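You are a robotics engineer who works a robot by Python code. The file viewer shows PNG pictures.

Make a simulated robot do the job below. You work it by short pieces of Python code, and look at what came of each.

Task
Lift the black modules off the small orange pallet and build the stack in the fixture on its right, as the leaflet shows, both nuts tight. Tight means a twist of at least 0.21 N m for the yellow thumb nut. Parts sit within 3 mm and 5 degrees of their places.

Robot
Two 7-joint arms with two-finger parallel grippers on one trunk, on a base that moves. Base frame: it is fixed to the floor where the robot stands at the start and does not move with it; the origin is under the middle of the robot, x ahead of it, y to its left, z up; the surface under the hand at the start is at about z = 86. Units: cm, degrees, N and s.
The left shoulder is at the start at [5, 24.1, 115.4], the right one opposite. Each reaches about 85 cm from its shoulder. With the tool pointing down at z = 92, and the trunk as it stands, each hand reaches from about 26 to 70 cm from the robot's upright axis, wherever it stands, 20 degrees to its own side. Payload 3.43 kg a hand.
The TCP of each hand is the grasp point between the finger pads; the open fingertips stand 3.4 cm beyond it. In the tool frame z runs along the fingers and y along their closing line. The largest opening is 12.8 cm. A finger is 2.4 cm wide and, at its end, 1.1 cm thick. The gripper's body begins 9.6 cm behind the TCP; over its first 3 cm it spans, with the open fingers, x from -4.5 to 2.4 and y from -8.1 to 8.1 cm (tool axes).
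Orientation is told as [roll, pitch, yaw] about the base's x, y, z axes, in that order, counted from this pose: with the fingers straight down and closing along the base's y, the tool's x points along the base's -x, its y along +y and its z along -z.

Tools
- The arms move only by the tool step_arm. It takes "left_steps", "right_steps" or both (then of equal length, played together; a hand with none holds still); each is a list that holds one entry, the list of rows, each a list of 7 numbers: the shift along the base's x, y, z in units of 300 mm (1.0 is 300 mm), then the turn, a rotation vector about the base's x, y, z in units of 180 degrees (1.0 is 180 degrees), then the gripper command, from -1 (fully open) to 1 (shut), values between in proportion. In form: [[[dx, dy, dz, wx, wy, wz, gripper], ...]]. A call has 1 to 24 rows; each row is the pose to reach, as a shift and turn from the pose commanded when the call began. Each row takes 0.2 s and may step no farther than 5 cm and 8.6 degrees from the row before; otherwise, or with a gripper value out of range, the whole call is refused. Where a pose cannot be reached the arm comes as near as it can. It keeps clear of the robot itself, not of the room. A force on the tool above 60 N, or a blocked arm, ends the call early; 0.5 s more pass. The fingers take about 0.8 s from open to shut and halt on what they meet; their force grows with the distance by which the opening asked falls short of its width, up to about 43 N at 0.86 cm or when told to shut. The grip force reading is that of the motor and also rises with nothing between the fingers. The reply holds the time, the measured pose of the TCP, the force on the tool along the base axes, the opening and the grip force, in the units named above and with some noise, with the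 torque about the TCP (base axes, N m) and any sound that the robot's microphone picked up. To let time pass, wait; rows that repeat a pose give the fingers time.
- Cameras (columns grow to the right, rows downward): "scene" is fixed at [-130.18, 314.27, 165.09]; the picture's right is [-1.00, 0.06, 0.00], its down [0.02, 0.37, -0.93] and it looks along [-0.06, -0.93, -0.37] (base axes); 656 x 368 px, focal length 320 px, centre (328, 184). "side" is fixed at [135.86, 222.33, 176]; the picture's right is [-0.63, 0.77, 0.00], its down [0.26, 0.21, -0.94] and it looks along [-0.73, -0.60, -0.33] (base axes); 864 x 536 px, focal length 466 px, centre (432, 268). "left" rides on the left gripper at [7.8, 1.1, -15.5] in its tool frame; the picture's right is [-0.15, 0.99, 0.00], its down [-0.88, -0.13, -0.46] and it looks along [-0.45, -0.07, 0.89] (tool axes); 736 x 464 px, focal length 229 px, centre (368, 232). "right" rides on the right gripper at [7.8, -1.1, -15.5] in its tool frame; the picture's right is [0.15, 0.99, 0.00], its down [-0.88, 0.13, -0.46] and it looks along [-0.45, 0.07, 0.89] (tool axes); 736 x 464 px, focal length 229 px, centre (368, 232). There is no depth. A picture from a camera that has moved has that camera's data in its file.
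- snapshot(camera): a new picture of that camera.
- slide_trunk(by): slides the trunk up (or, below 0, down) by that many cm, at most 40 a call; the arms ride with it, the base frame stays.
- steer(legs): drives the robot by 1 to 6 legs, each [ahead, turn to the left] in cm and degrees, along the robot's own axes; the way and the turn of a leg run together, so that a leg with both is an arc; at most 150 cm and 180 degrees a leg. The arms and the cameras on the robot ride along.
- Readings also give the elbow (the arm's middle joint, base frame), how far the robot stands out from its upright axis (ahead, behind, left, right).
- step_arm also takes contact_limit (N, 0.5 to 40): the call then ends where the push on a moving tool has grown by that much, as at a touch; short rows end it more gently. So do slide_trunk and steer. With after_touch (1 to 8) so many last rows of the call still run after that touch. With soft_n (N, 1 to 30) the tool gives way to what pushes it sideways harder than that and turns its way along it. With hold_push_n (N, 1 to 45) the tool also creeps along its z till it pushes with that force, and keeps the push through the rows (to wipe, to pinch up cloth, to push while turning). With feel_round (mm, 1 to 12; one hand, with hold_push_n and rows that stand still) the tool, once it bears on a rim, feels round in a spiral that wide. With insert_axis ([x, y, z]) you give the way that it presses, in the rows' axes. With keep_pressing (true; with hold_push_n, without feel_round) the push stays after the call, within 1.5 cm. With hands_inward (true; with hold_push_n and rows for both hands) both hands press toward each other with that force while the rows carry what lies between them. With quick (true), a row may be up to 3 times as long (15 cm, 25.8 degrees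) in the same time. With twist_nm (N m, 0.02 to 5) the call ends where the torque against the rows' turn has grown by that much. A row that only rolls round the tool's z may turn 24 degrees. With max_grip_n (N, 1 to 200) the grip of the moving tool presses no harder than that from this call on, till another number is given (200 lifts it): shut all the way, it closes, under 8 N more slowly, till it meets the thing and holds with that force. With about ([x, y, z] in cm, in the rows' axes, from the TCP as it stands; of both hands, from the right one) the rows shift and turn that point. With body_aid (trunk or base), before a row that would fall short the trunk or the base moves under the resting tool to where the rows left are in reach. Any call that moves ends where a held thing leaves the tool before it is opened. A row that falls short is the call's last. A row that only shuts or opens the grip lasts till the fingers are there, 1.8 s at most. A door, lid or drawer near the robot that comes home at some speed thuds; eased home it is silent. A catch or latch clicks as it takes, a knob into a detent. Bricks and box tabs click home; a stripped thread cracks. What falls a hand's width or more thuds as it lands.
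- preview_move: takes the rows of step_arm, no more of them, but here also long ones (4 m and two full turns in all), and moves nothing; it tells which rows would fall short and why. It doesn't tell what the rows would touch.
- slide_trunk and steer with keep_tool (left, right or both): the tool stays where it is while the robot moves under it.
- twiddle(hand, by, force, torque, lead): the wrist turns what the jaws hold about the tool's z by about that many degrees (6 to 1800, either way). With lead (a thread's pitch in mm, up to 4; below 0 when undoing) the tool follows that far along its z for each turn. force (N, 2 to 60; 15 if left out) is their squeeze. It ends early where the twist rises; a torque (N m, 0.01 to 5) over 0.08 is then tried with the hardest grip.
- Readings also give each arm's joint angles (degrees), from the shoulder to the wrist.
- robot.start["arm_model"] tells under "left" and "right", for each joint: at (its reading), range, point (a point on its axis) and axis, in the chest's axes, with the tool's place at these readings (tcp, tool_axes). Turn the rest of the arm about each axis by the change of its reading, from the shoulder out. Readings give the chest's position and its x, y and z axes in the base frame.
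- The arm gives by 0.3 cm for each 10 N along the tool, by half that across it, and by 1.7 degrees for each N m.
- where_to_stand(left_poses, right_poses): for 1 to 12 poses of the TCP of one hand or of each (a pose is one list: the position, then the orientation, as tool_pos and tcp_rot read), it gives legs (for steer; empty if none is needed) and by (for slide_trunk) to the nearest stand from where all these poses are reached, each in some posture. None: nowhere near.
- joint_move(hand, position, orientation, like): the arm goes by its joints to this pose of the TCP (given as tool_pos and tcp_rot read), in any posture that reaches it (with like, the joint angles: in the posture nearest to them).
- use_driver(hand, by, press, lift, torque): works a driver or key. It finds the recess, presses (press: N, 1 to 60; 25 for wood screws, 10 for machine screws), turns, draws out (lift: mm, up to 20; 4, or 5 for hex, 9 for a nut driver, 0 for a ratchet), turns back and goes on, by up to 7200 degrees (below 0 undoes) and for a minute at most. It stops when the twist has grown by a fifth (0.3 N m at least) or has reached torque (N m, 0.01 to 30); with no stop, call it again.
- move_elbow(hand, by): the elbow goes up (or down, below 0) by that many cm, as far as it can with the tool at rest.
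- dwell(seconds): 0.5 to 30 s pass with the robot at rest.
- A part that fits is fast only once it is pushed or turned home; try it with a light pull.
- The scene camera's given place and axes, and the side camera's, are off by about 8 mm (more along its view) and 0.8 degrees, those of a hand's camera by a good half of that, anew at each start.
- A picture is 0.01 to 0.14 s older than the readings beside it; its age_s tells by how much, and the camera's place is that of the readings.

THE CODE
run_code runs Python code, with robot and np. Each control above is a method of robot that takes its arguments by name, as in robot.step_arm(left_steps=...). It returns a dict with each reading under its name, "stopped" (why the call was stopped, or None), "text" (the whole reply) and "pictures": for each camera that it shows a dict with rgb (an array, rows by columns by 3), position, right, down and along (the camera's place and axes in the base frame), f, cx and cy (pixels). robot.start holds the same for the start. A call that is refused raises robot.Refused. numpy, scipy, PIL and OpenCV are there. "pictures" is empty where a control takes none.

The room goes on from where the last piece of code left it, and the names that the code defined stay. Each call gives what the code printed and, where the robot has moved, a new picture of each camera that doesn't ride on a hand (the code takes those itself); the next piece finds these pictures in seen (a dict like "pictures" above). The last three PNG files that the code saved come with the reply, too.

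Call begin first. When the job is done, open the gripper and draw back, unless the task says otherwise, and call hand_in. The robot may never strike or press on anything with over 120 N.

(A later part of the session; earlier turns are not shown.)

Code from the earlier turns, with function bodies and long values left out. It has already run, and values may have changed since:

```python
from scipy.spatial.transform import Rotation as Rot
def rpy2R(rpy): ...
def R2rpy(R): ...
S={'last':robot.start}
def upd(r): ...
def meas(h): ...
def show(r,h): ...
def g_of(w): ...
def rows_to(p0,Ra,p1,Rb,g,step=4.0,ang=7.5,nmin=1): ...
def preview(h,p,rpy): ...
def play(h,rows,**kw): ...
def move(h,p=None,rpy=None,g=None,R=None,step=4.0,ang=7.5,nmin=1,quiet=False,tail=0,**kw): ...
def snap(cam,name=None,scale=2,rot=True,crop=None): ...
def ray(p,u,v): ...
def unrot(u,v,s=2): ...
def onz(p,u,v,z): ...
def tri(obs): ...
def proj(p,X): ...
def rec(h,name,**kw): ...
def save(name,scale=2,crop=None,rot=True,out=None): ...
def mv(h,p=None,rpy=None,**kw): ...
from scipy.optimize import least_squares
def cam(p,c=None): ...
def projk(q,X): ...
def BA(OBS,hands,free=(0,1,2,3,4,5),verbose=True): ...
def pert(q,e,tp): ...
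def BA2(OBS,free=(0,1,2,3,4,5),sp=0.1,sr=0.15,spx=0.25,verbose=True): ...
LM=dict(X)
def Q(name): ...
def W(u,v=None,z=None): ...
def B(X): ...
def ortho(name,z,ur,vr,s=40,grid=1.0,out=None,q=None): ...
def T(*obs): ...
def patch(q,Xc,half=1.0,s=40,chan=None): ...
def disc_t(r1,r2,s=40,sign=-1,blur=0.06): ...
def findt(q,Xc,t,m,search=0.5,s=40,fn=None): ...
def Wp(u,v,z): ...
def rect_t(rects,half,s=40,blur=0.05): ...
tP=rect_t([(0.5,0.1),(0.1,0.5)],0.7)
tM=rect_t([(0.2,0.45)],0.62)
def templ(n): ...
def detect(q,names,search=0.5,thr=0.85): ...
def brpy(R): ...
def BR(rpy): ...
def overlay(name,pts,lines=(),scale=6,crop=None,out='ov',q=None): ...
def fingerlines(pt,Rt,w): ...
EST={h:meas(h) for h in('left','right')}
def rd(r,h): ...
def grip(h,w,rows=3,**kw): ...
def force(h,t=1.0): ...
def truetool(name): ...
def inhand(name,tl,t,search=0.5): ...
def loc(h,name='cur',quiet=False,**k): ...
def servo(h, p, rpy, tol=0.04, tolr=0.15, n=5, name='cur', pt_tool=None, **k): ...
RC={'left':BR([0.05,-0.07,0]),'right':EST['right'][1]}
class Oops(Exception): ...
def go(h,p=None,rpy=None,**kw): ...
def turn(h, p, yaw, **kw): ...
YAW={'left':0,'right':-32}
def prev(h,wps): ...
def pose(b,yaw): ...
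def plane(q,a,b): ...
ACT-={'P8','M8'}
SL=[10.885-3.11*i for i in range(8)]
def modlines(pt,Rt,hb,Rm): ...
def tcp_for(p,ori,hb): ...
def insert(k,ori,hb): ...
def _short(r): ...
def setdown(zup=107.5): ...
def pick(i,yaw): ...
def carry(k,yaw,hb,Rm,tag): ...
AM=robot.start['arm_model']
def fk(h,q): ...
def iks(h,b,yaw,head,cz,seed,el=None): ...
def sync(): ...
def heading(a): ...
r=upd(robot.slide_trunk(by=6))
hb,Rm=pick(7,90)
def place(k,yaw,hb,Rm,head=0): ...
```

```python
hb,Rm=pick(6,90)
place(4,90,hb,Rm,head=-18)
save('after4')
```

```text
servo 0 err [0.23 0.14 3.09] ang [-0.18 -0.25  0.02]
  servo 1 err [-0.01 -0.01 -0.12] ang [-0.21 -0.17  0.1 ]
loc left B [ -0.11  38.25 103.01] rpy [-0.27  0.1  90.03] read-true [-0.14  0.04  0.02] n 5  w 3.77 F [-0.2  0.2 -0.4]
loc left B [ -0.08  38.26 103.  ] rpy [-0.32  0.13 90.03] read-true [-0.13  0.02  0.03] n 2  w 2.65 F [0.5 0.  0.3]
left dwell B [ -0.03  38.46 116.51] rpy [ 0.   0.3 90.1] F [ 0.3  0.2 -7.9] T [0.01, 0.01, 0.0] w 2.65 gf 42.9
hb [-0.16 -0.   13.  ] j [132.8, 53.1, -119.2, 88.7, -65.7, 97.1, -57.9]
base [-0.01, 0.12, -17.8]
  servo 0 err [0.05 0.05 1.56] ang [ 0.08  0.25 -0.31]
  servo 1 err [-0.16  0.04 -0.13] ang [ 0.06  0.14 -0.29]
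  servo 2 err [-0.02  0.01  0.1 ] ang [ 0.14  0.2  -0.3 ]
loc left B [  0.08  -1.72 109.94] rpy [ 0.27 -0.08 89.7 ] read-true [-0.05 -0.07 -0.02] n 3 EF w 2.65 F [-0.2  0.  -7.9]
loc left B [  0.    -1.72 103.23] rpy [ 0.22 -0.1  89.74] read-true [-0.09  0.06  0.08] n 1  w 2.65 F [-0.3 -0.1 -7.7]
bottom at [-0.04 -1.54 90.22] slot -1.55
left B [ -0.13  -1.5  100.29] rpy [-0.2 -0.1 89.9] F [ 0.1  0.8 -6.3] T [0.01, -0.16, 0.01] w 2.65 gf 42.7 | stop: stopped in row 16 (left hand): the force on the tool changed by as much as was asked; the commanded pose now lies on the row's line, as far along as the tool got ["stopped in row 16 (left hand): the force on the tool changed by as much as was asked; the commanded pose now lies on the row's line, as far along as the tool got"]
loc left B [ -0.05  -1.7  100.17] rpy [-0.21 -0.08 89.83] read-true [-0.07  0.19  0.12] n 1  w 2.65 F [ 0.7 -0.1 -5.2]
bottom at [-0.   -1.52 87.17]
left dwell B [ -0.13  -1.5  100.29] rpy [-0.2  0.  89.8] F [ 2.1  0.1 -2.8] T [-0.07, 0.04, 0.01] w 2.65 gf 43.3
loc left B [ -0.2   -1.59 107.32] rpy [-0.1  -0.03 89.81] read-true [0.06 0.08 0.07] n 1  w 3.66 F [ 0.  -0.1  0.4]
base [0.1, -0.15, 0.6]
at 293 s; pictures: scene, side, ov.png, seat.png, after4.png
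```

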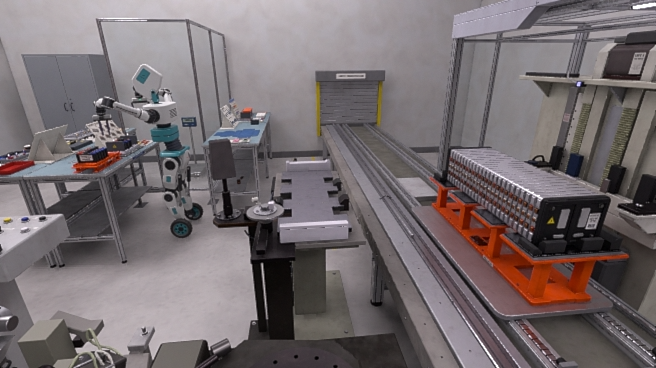

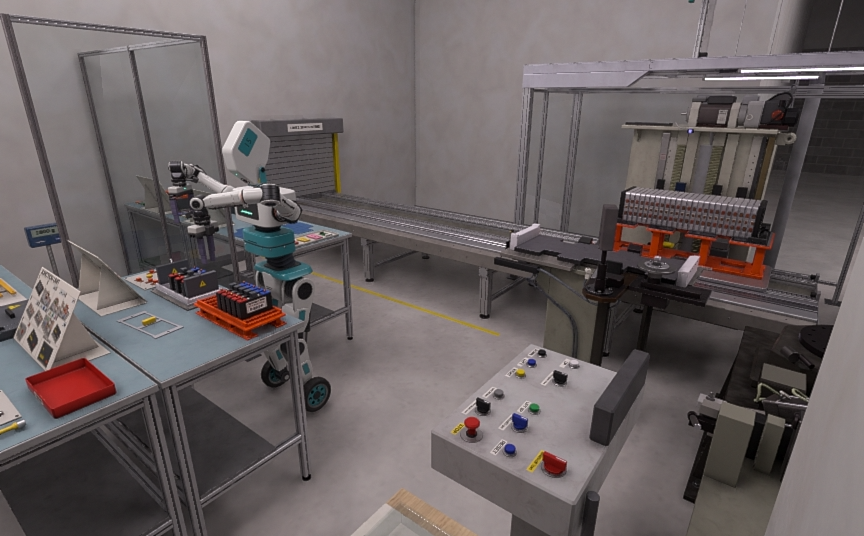

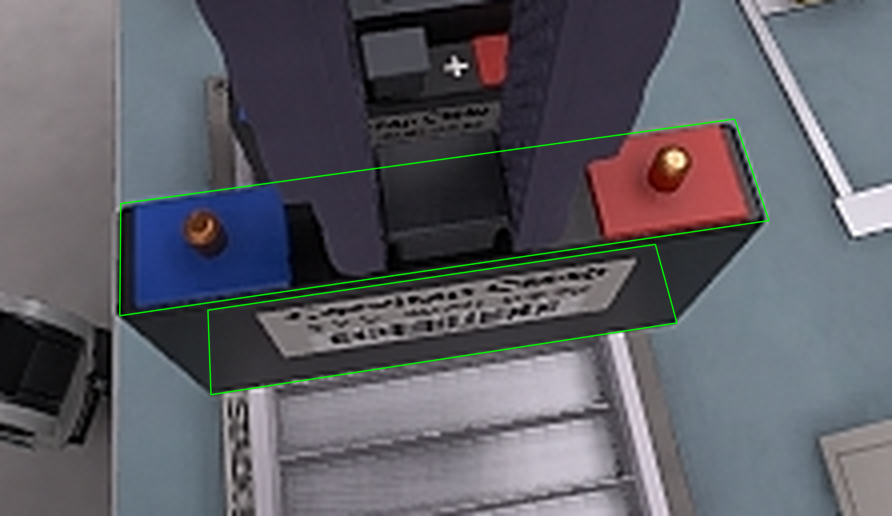

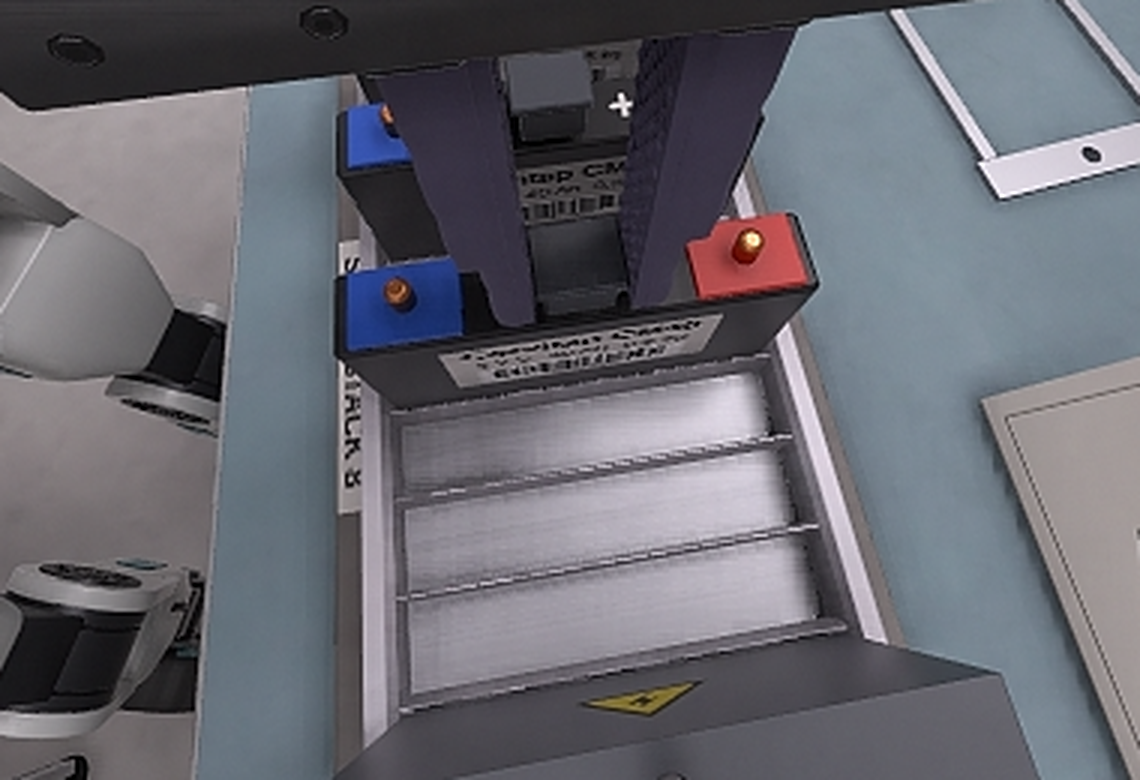

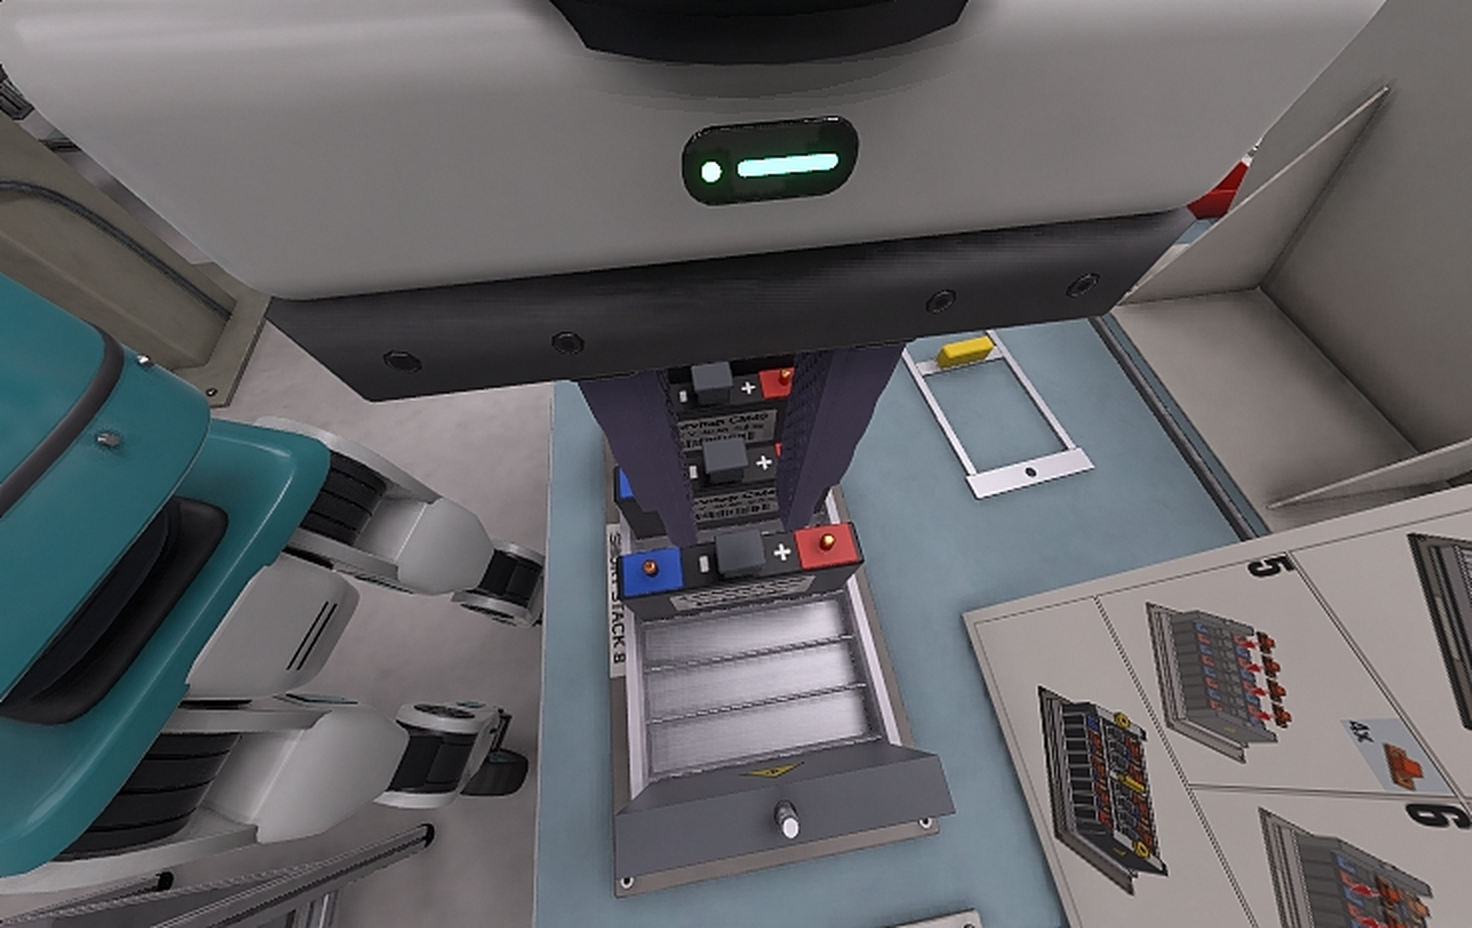

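```python
hb,Rm=pick(5,90)
place(6,90,hb,Rm,head=-20)
save('after6')
```

```text
servo 0 err [0.08 0.05 3.12] ang [-0.14 -0.02  0.28]
  servo 1 err [-0.06 -0.   -0.16] ang [-0.07 -0.08  0.24]
loc left B [  0.06  42.11 102.93] rpy [-0.03  0.06 90.27] read-true [-0.17  0.   -0.02] n 4  w 3.73 F [ 0.1 -0.2 -0.5]
loc left B [  0.05  42.13 102.95] rpy [ 0.05  0.15 89.8 ] read-true [-0.16 -0.01 -0.03] n 2  w 2.67 F [-0.4  0.1  0.3]
left dwell B [ -0.13  42.26 116.4 ] rpy [ 0.2  0.2 89.6] F [ 0.3  0.  -7.8] T [0.0, 0.0, -0.01] w 2.67 gf 43.0
hb [-0.1   0.02 12.95] j [130.4, 57.3, -115.5, 86.2, -69.8, 100.8, -62.8]
base [-0.11, 0.03, -19.8]
  servo 0 err [-0.05  0.24  1.38] ang [-0.06  0.17 -0.22]
  servo 1 err [-0.07 -0.17  0.02] ang [-0.02  0.09 -0.22]
  servo 2 err [-0.02  0.03 -0.03] ang [-0.09  0.17 -0.21]
loc left B [ -0.04  -7.92 110.  ] rpy [ 0.17  0.02 89.79] read-true [0.15 0.06 0.13] n 5 ACEF w 2.67 F [-0.1  0.2 -7.7]
loc left B [ -0.07  -7.93 103.28] rpy [ 0.18  0.06 89.77] read-true [ 0.04 -0.01  0.1 ] n 5 ACEF w 2.67 F [-0.1  0.2 -8. ]
bottom at [-0.13 -7.84 90.33] slot -7.78
left B [  0.14  -7.74 100.18] rpy [ 0.1  0.1 89.9] F [-0.4  1.2 -5.2] T [-0.03, -0.04, 0.01] w 2.67 gf 43.2 | stop: stopped in row 16 (left hand): the force on the tool changed by as much as was asked; the commanded pose now lies on the row's line, as far along as the tool got ["stopped in row 16 (left hand): the force on the tool changed by as much as was asked; the commanded pose now lies on the row's line, as far along as the tool got"]
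loc left B [  0.04  -7.82 100.12] rpy [ 0.04  0.11 89.82] read-true [0.1  0.07 0.06] n 4 CEF w 2.67 F [-1.5  0.  -5.1]
bottom at [ 0.01 -7.74 87.17]
left dwell B [  0.14  -7.74 100.17] rpy [ 0.   0.1 89.9] F [-1.1  0.7 -0.7] T [0.0, -0.01, -0.06] w 2.67 gf 43.2
loc left B [  0.12  -7.92 107.43] rpy [ 0.1   0.07 89.87] read-true [ 0.08 -0.02 -0.  ] n 5 ACEF w 3.67 F [0.2 0.2 0.1]
base [-0.46, 0.02, 0.3]
at 336 s; pictures: scene, side, ov.png, seat.png, after6.png
```

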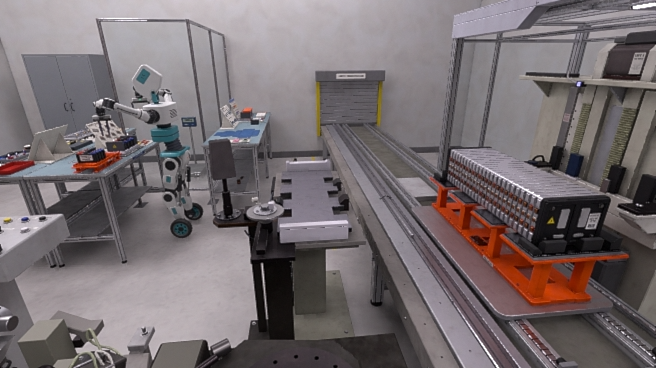

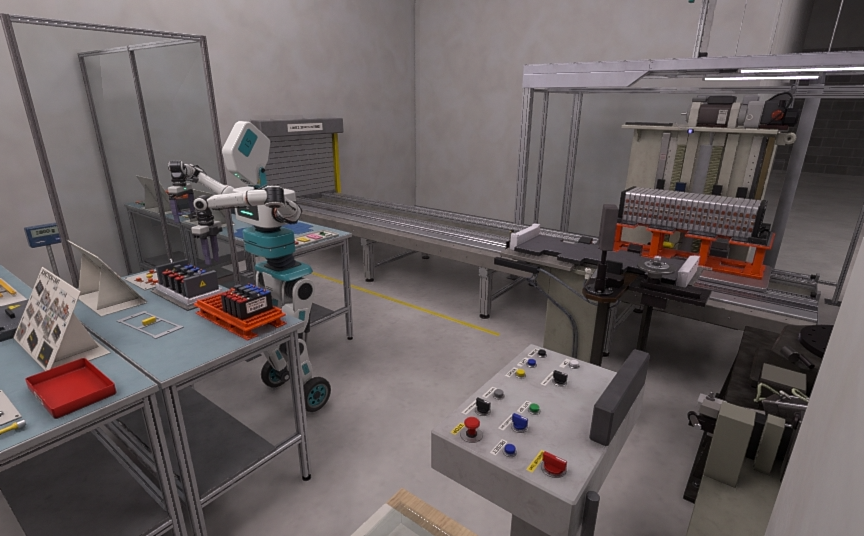

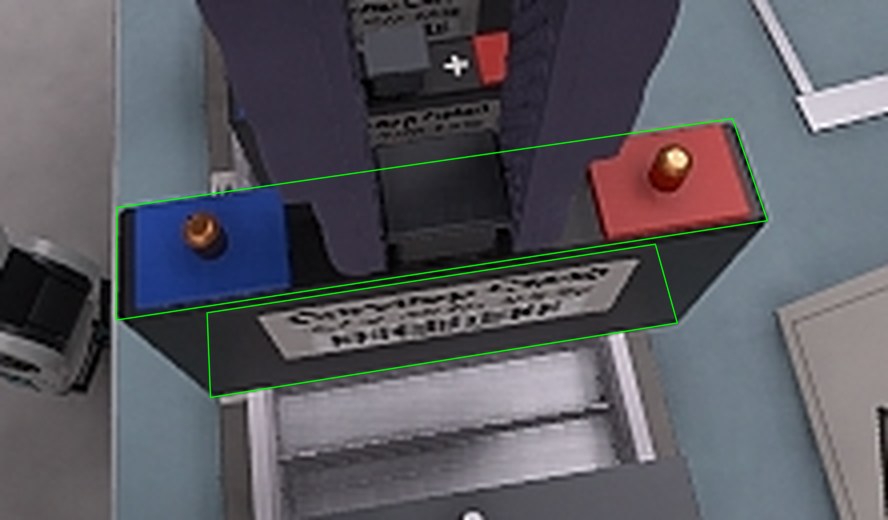

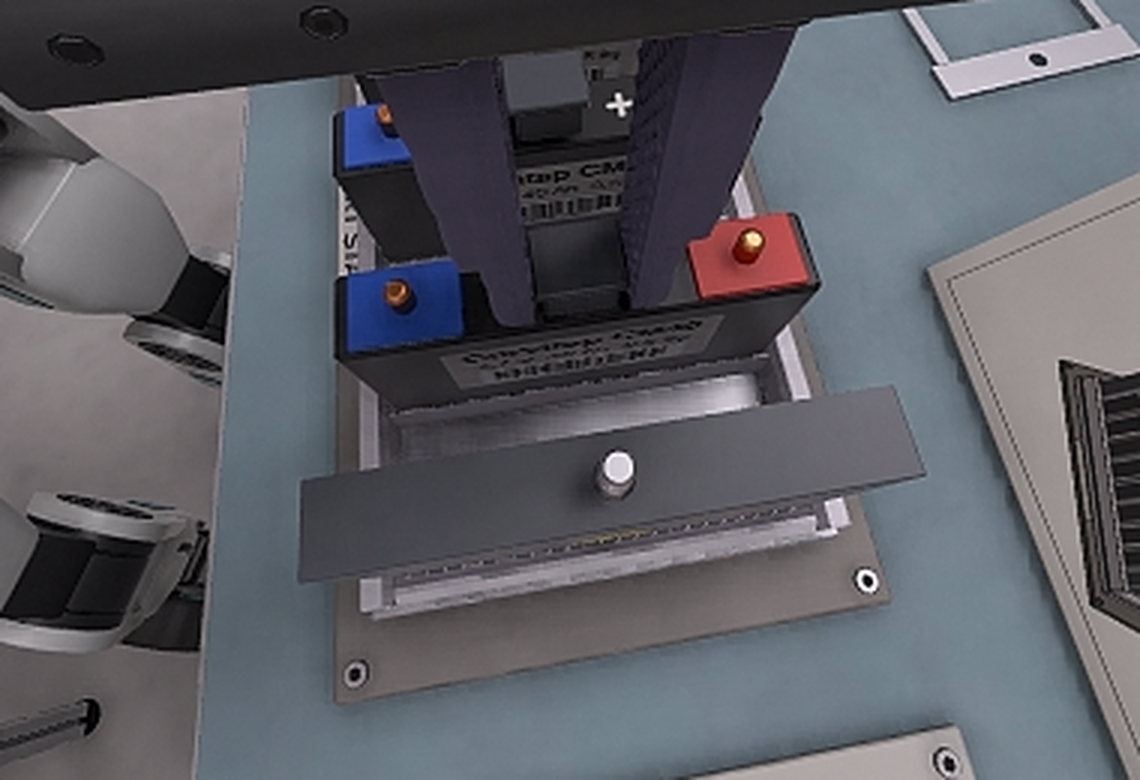

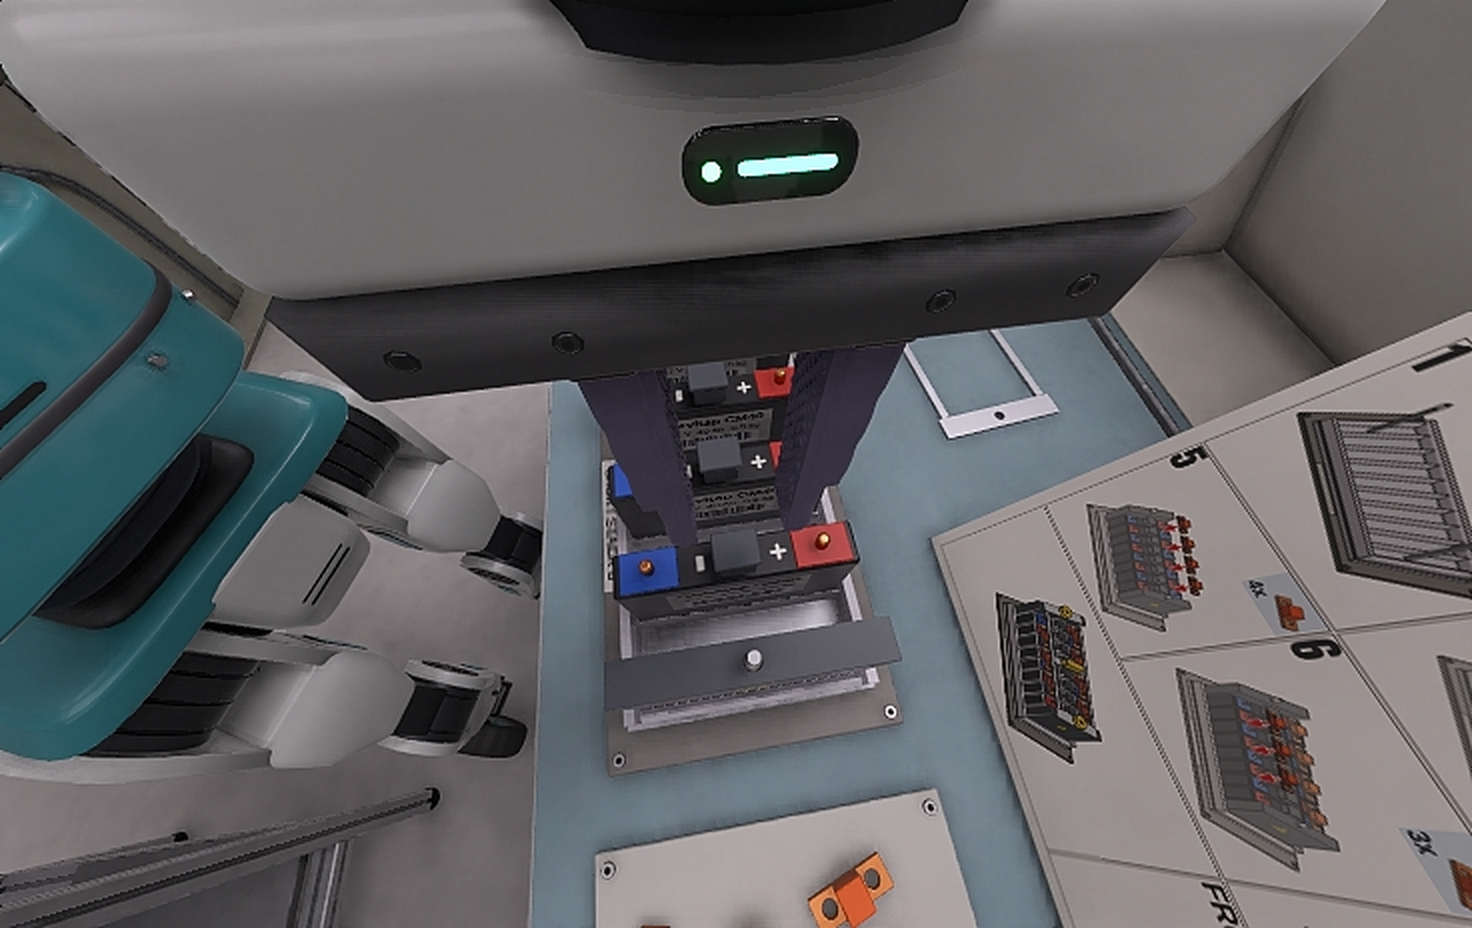

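```python
turn('left',[-4,4,108],180,w=12.8,quiet=True)
loc('left','s1')
go('left',[-4,20,110],quiet=True); loc('left','s2',out=False)
def meas_lm(n,guess,views,t,search=0.5,thr=0.85):
    obs=[]
    for v in views:
        f=findt(Q(v),guess,*t,search=search)
        if f and f[1]>thr: obs.append((Q(v),*f[0],f[2]))
    return obs
def survey_mod(k,views,flip):
    s=-1 if flip else 1
    for nm,u,t in(('P',2.62*s,tP),('M',-2.14*s,tM)):
        o=meas_lm(nm,W(u,SL[k],96.27),views,t)
        if not o: print(nm,k,'none'); continue
        Xs=np.array([x[3] for x in o]); msg=''
        if len(o)>1: msg=str(B(tri([x[:3] for x in o])[0]).round(2))
        LM[nm+'s%d'%k]=Xs.mean(0); ACT.add(nm+'s%d'%k)
        print(nm,k,'dev',(B(Xs.mean(0))-[u,SL[k],96.27]).round(2),len(o),msg)
for k in(0,2,4,6): survey_mod(k,['s1','s2','after6'],False)
```

```text
loc left B [ -4.1    3.91 107.89] rpy [   0.15    0.08 -179.98] read-true [0.1  0.01 0.12] n 7 BCFH w 12.77 F [0.  0.5 0. ]
loc left B [ -3.89  20.07 109.92] rpy [ -0.06   0.13 180.  ] read-true [-0.02  0.04  0.05] n 11 FGH w 12.77 F [ 0.1 -0.2 -0.3]
P 0 dev [-0.05 -0.03  0.  ] 2 [ 2.57 10.85 96.31]
M 0 dev [-0.06 -0.03  0.  ] 2 [-2.19 10.85 96.3 ]
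P 2 dev [-0.04 -0.01  0.  ] 3 [ 2.58  4.65 96.3 ]
M 2 dev [-0.04 -0.    0.  ] 3 [-2.18  4.66 96.31]
P 4 dev [-0.07  0.01  0.  ] 3 [ 2.55 -1.54 96.3 ]
M 4 dev [-0.07  0.01  0.  ] 2 [-2.2  -1.52 96.31]
P 6 dev [0.02 0.01 0.  ] 3 [ 2.64 -7.75 96.3 ]
M 6 dev [0.02 0.01 0.  ] 3 [-2.12 -7.75 96.3 ]
at 341 s; pictures: scene, side, s1.png
```

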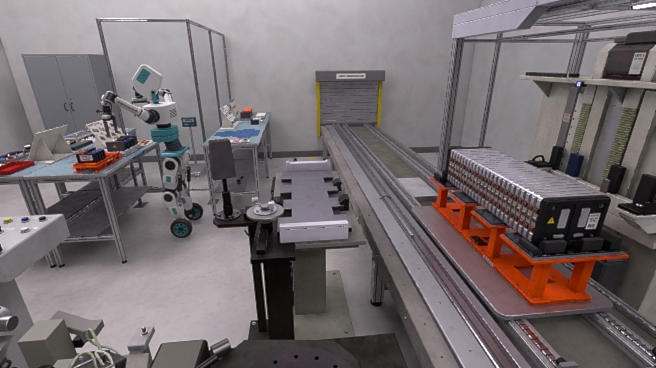

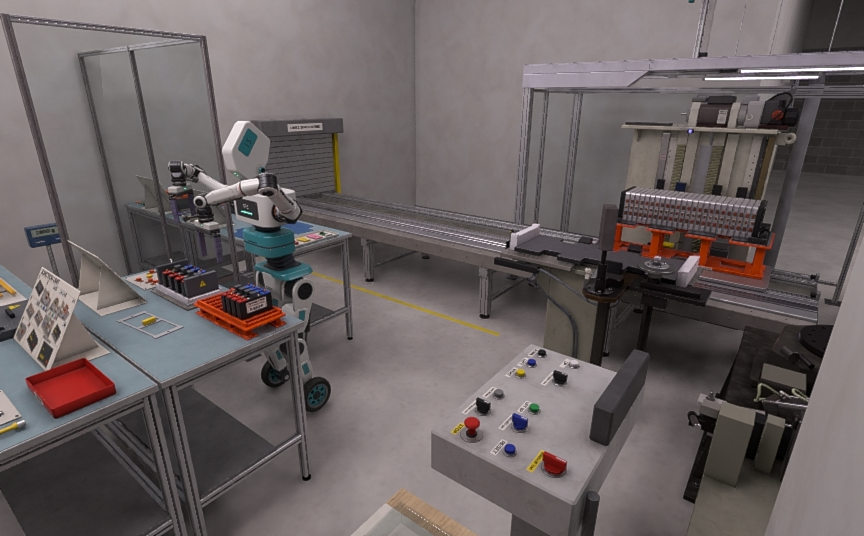

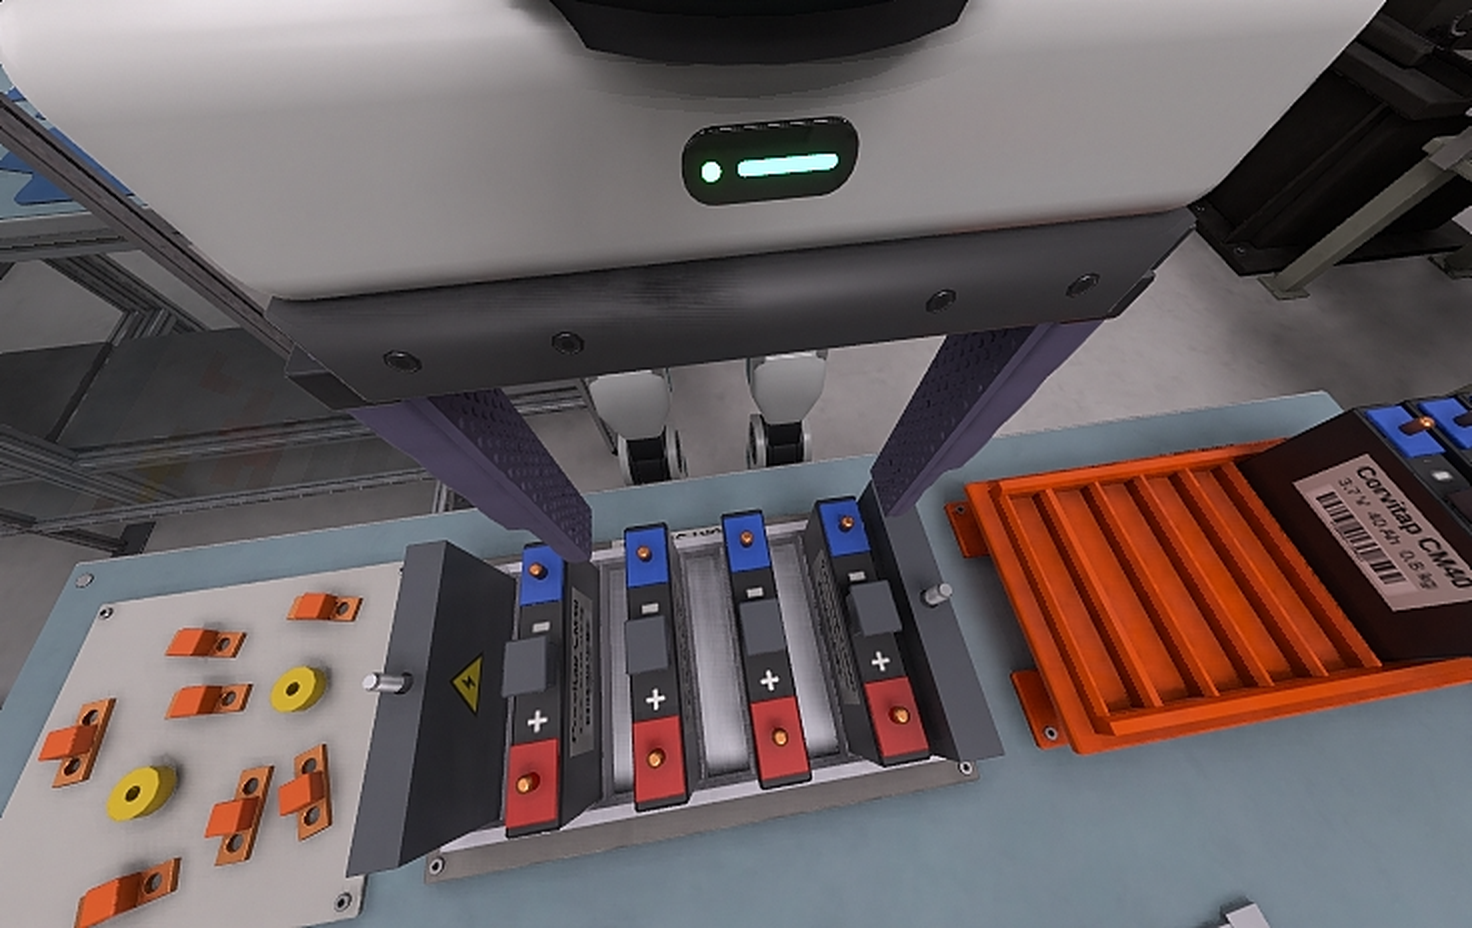

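```python
SL=[10.85-3.1*i for i in range(8)]
hb,Rm=pick(4,270)
place(1,90,hb,Rm)
save('after1')
```

```text
servo 0 err [ 0.06 -0.04  3.11] ang [ 0.23 -0.02 -0.17]
  servo 1 err [0.07 0.04 0.02] ang [ 0.18 -0.02 -0.21]
loc left B [  0.01  45.97 102.92] rpy [ -0.     0.17 -90.18] read-true [-0.13  0.06 -0.05] n 7  w 3.78 F [ 0.  -0.1 -0. ]
loc left B [  0.02  45.96 102.92] rpy [  0.06   0.2  -90.15] read-true [-0.13  0.06 -0.05] n 7  w 2.67 F [0.9 0.  0.1]
left dwell B [ -0.24  46.17 116.51] rpy [ -0.1   0.1 -90.1] F [ 0.1 -0.4 -7.6] T [0.01, -0.04, 0.01] w 2.67 gf 43.0
hb [-0.01 -0.02 12.92] j [129.4, 60.8, -113.9, 83.2, -73.1, 103.3, 111.8]
  servo 0 err [-0.12  0.03  1.5 ] ang [-0.09 -0.15 -0.02]
  servo 1 err [ 0.05 -0.04 -0.03] ang [-0.11 -0.14  0.03]
loc left B [ -0.04   7.77 109.95] rpy [-0.14  0.11 90.02] read-true [0.07 0.04 0.07] n 8  w 2.67 F [-0.   0.3 -7.6]
loc left B [ -0.01   7.68 103.29] rpy [-0.12  0.1  90.02] read-true [-0.09 -0.02  0.02] n 5  w 2.67 F [ 0.2  0.  -7.7]
bottom at [ 0.04  7.66 90.37] slot 7.75
left B [ -0.09   7.74 100.1 ] rpy [-0.1  0.1 90. ] F [ 1.6  0.2 -4.7] T [-0.01, 0.06, -0.01] w 2.67 gf 43.4 | stop: stopped in row 16 (left hand): the force on the tool changed by as much as was asked; the commanded pose now lies on the row's line, as far along as the tool got ["stopped in row 16 (left hand): the force on the tool changed by as much as was asked; the commanded pose now lies on the row's line, as far along as the tool got"]
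loc left B [ -0.09   7.7  100.13] rpy [-0.19  0.07 90.01] read-true [-0.03  0.   -0.01] n 5  w 2.67 F [ 2.   0.4 -4.7]
bottom at [-0.03  7.69 87.22]
left dwell B [ -0.08   7.73 100.09] rpy [ 0.   0.1 90. ] F [ 2.8  0.3 -0.8] T [0.04, 0.15, -0.04] w 2.67 gf 42.7
loc left B [  0.02   7.78 107.31] rpy [-0.07  0.07 89.98] read-true [0.11 0.11 0.1 ] n 7  w 3.65 F [ 0.1 -0.2  0.2]
at 380 s; pictures: scene, side, ov.png, seat.png, after1.png
```

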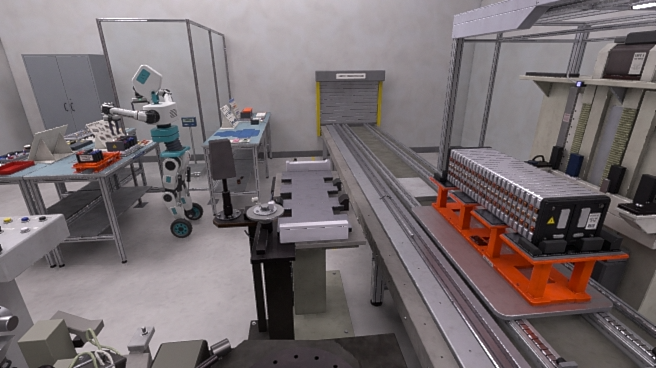

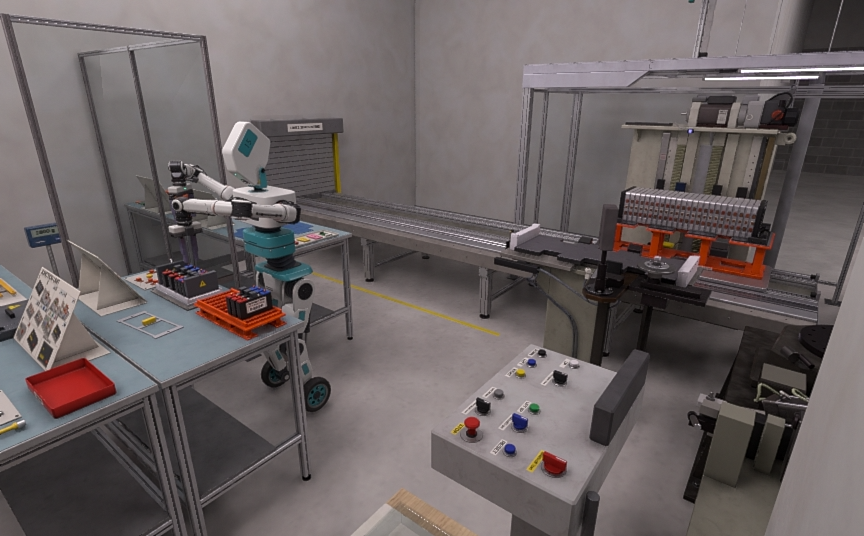

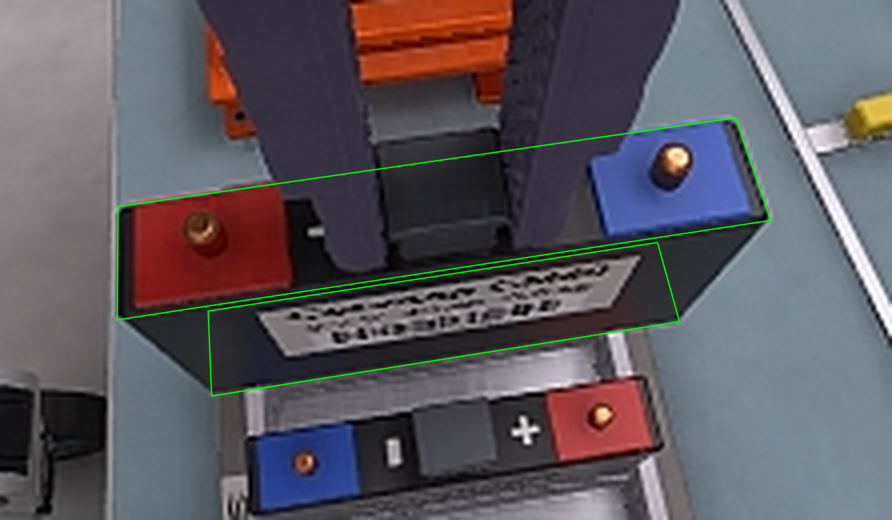

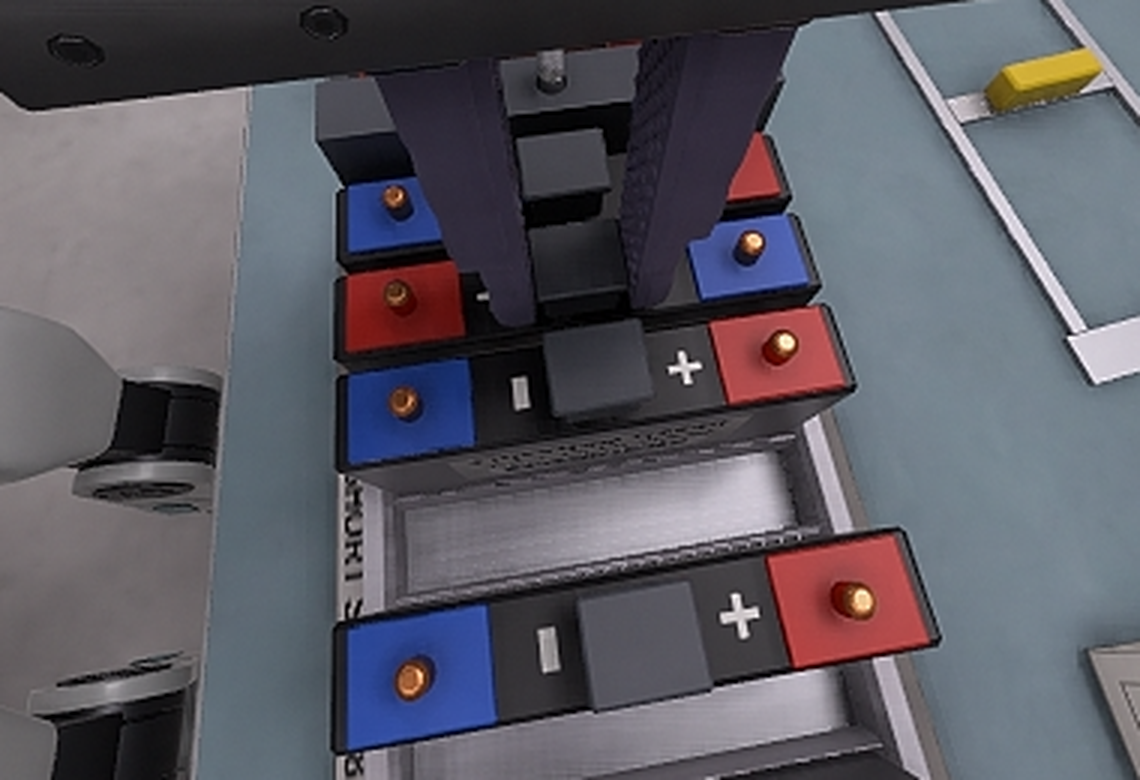

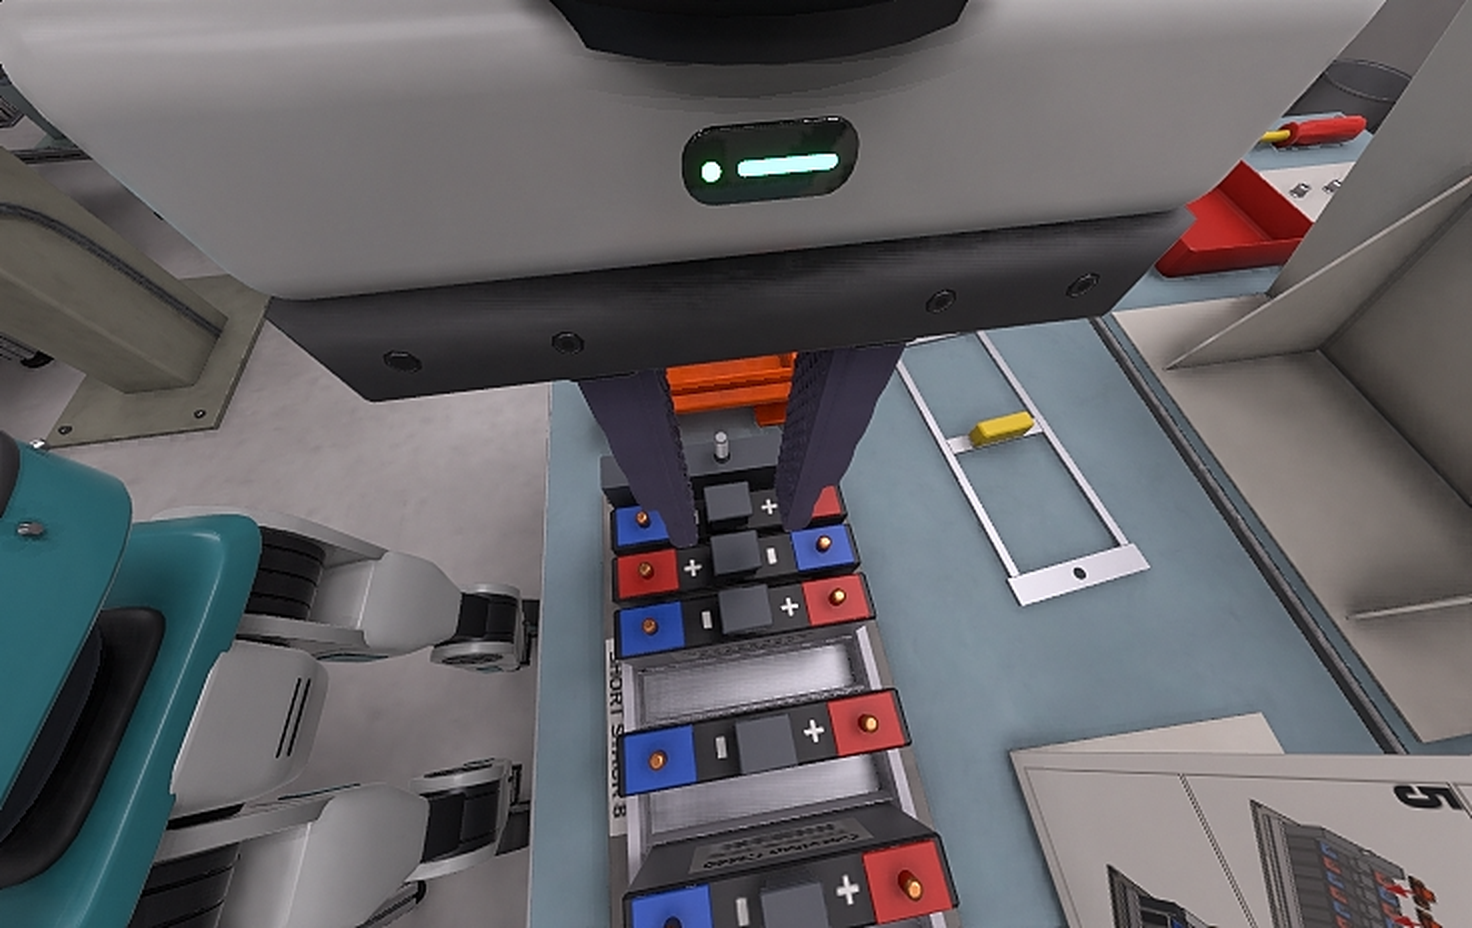

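```python
hb,Rm=pick(3,270)
place(3,90,hb,Rm,head=-15)
save('after3')
```

```text
servo 0 err [ 0.02 -0.07  3.2 ] ang [ 0.   -0.11 -0.11]
  servo 1 err [-0.07 -0.05 -0.08] ang [-0.06 -0.05 -0.12]
loc left B [  0.15  49.93 102.9 ] rpy [  0.12   0.01 -90.15] read-true [-0.17 -0.01  0.03] n 5  w 3.77 F [ 0.  -0.1 -0.2]
loc left B [  0.14  49.93 102.9 ] rpy [  0.07   0.03 -90.14] read-true [-0.18 -0.01  0.02] n 5  w 2.67 F [-0.7 -0.1 -0.3]
left dwell B [ -0.09  49.58 116.56] rpy [  0.   -0.1 -90.1] F [-0.  -0.1 -8. ] T [0.02, -0.02, 0.0] w 2.67 gf 43.0
hb [-0.13 -0.08 12.9 ] j [126.6, 62.7, -108.8, 78.1, -76.8, 107.0, 106.0]
base [-0.42, -0.15, -14.8]
  servo 0 err [0.06 0.28 1.68] ang [ 0.06 -0.02 -0.09]
  servo 1 err [-0.04  0.08  0.01] ang [ 0.1  -0.06 -0.1 ]
loc left B [ -0.09   1.43 109.84] rpy [-0.1  -0.02 89.92] read-true [ 0.07  0.09 -0.01] n 6  w 2.67 F [ 0.   0.2 -7.7]
loc left B [ -0.04   1.5  103.16] rpy [-0.08 -0.14 89.9 ] read-true [0.   0.11 0.07] n 6  w 2.67 F [ 0.1 -0.4 -7.9]
bottom at [ 0.05  1.66 90.26] slot 1.55
left B [  0.09   1.38 100.14] rpy [ 0.1 -0.1 90. ] F [-0.3  0.1 -5.5] T [-0.01, 0.15, -0.06] w 2.67 gf 43.4 | stop: stopped in row 16 (left hand): the force on the tool changed by as much as was asked; the commanded pose now lies on the row's line, as far along as the tool got ["stopped in row 16 (left hand): the force on the tool changed by as much as was asked; the commanded pose now lies on the row's line, as far along as the tool got"]
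loc left B [ -0.04   1.39 100.08] rpy [-0.02 -0.09 89.9 ] read-true [ 0.13 -0.01  0.06] n 5  w 2.67 F [-0.1  0.2 -5.1]
bottom at [ 0.04  1.55 87.18]
left dwell B [  0.08   1.39 100.14] rpy [ 0.1 -0.1 90. ] F [0.4 0.4 0. ] T [-0.03, 0.07, 0.01] w 2.67 gf 42.4
loc left B [ -0.09   1.34 107.41] rpy [-0.   -0.06 89.93] read-true [0.16 0.15 0.02] n 8  w 3.64 F [ 0.1 -0.1  0.2]
base [0.3, 0.27, 0.4]
at 429 s; pictures: scene, side, ov.png, seat.png, after3.png
```

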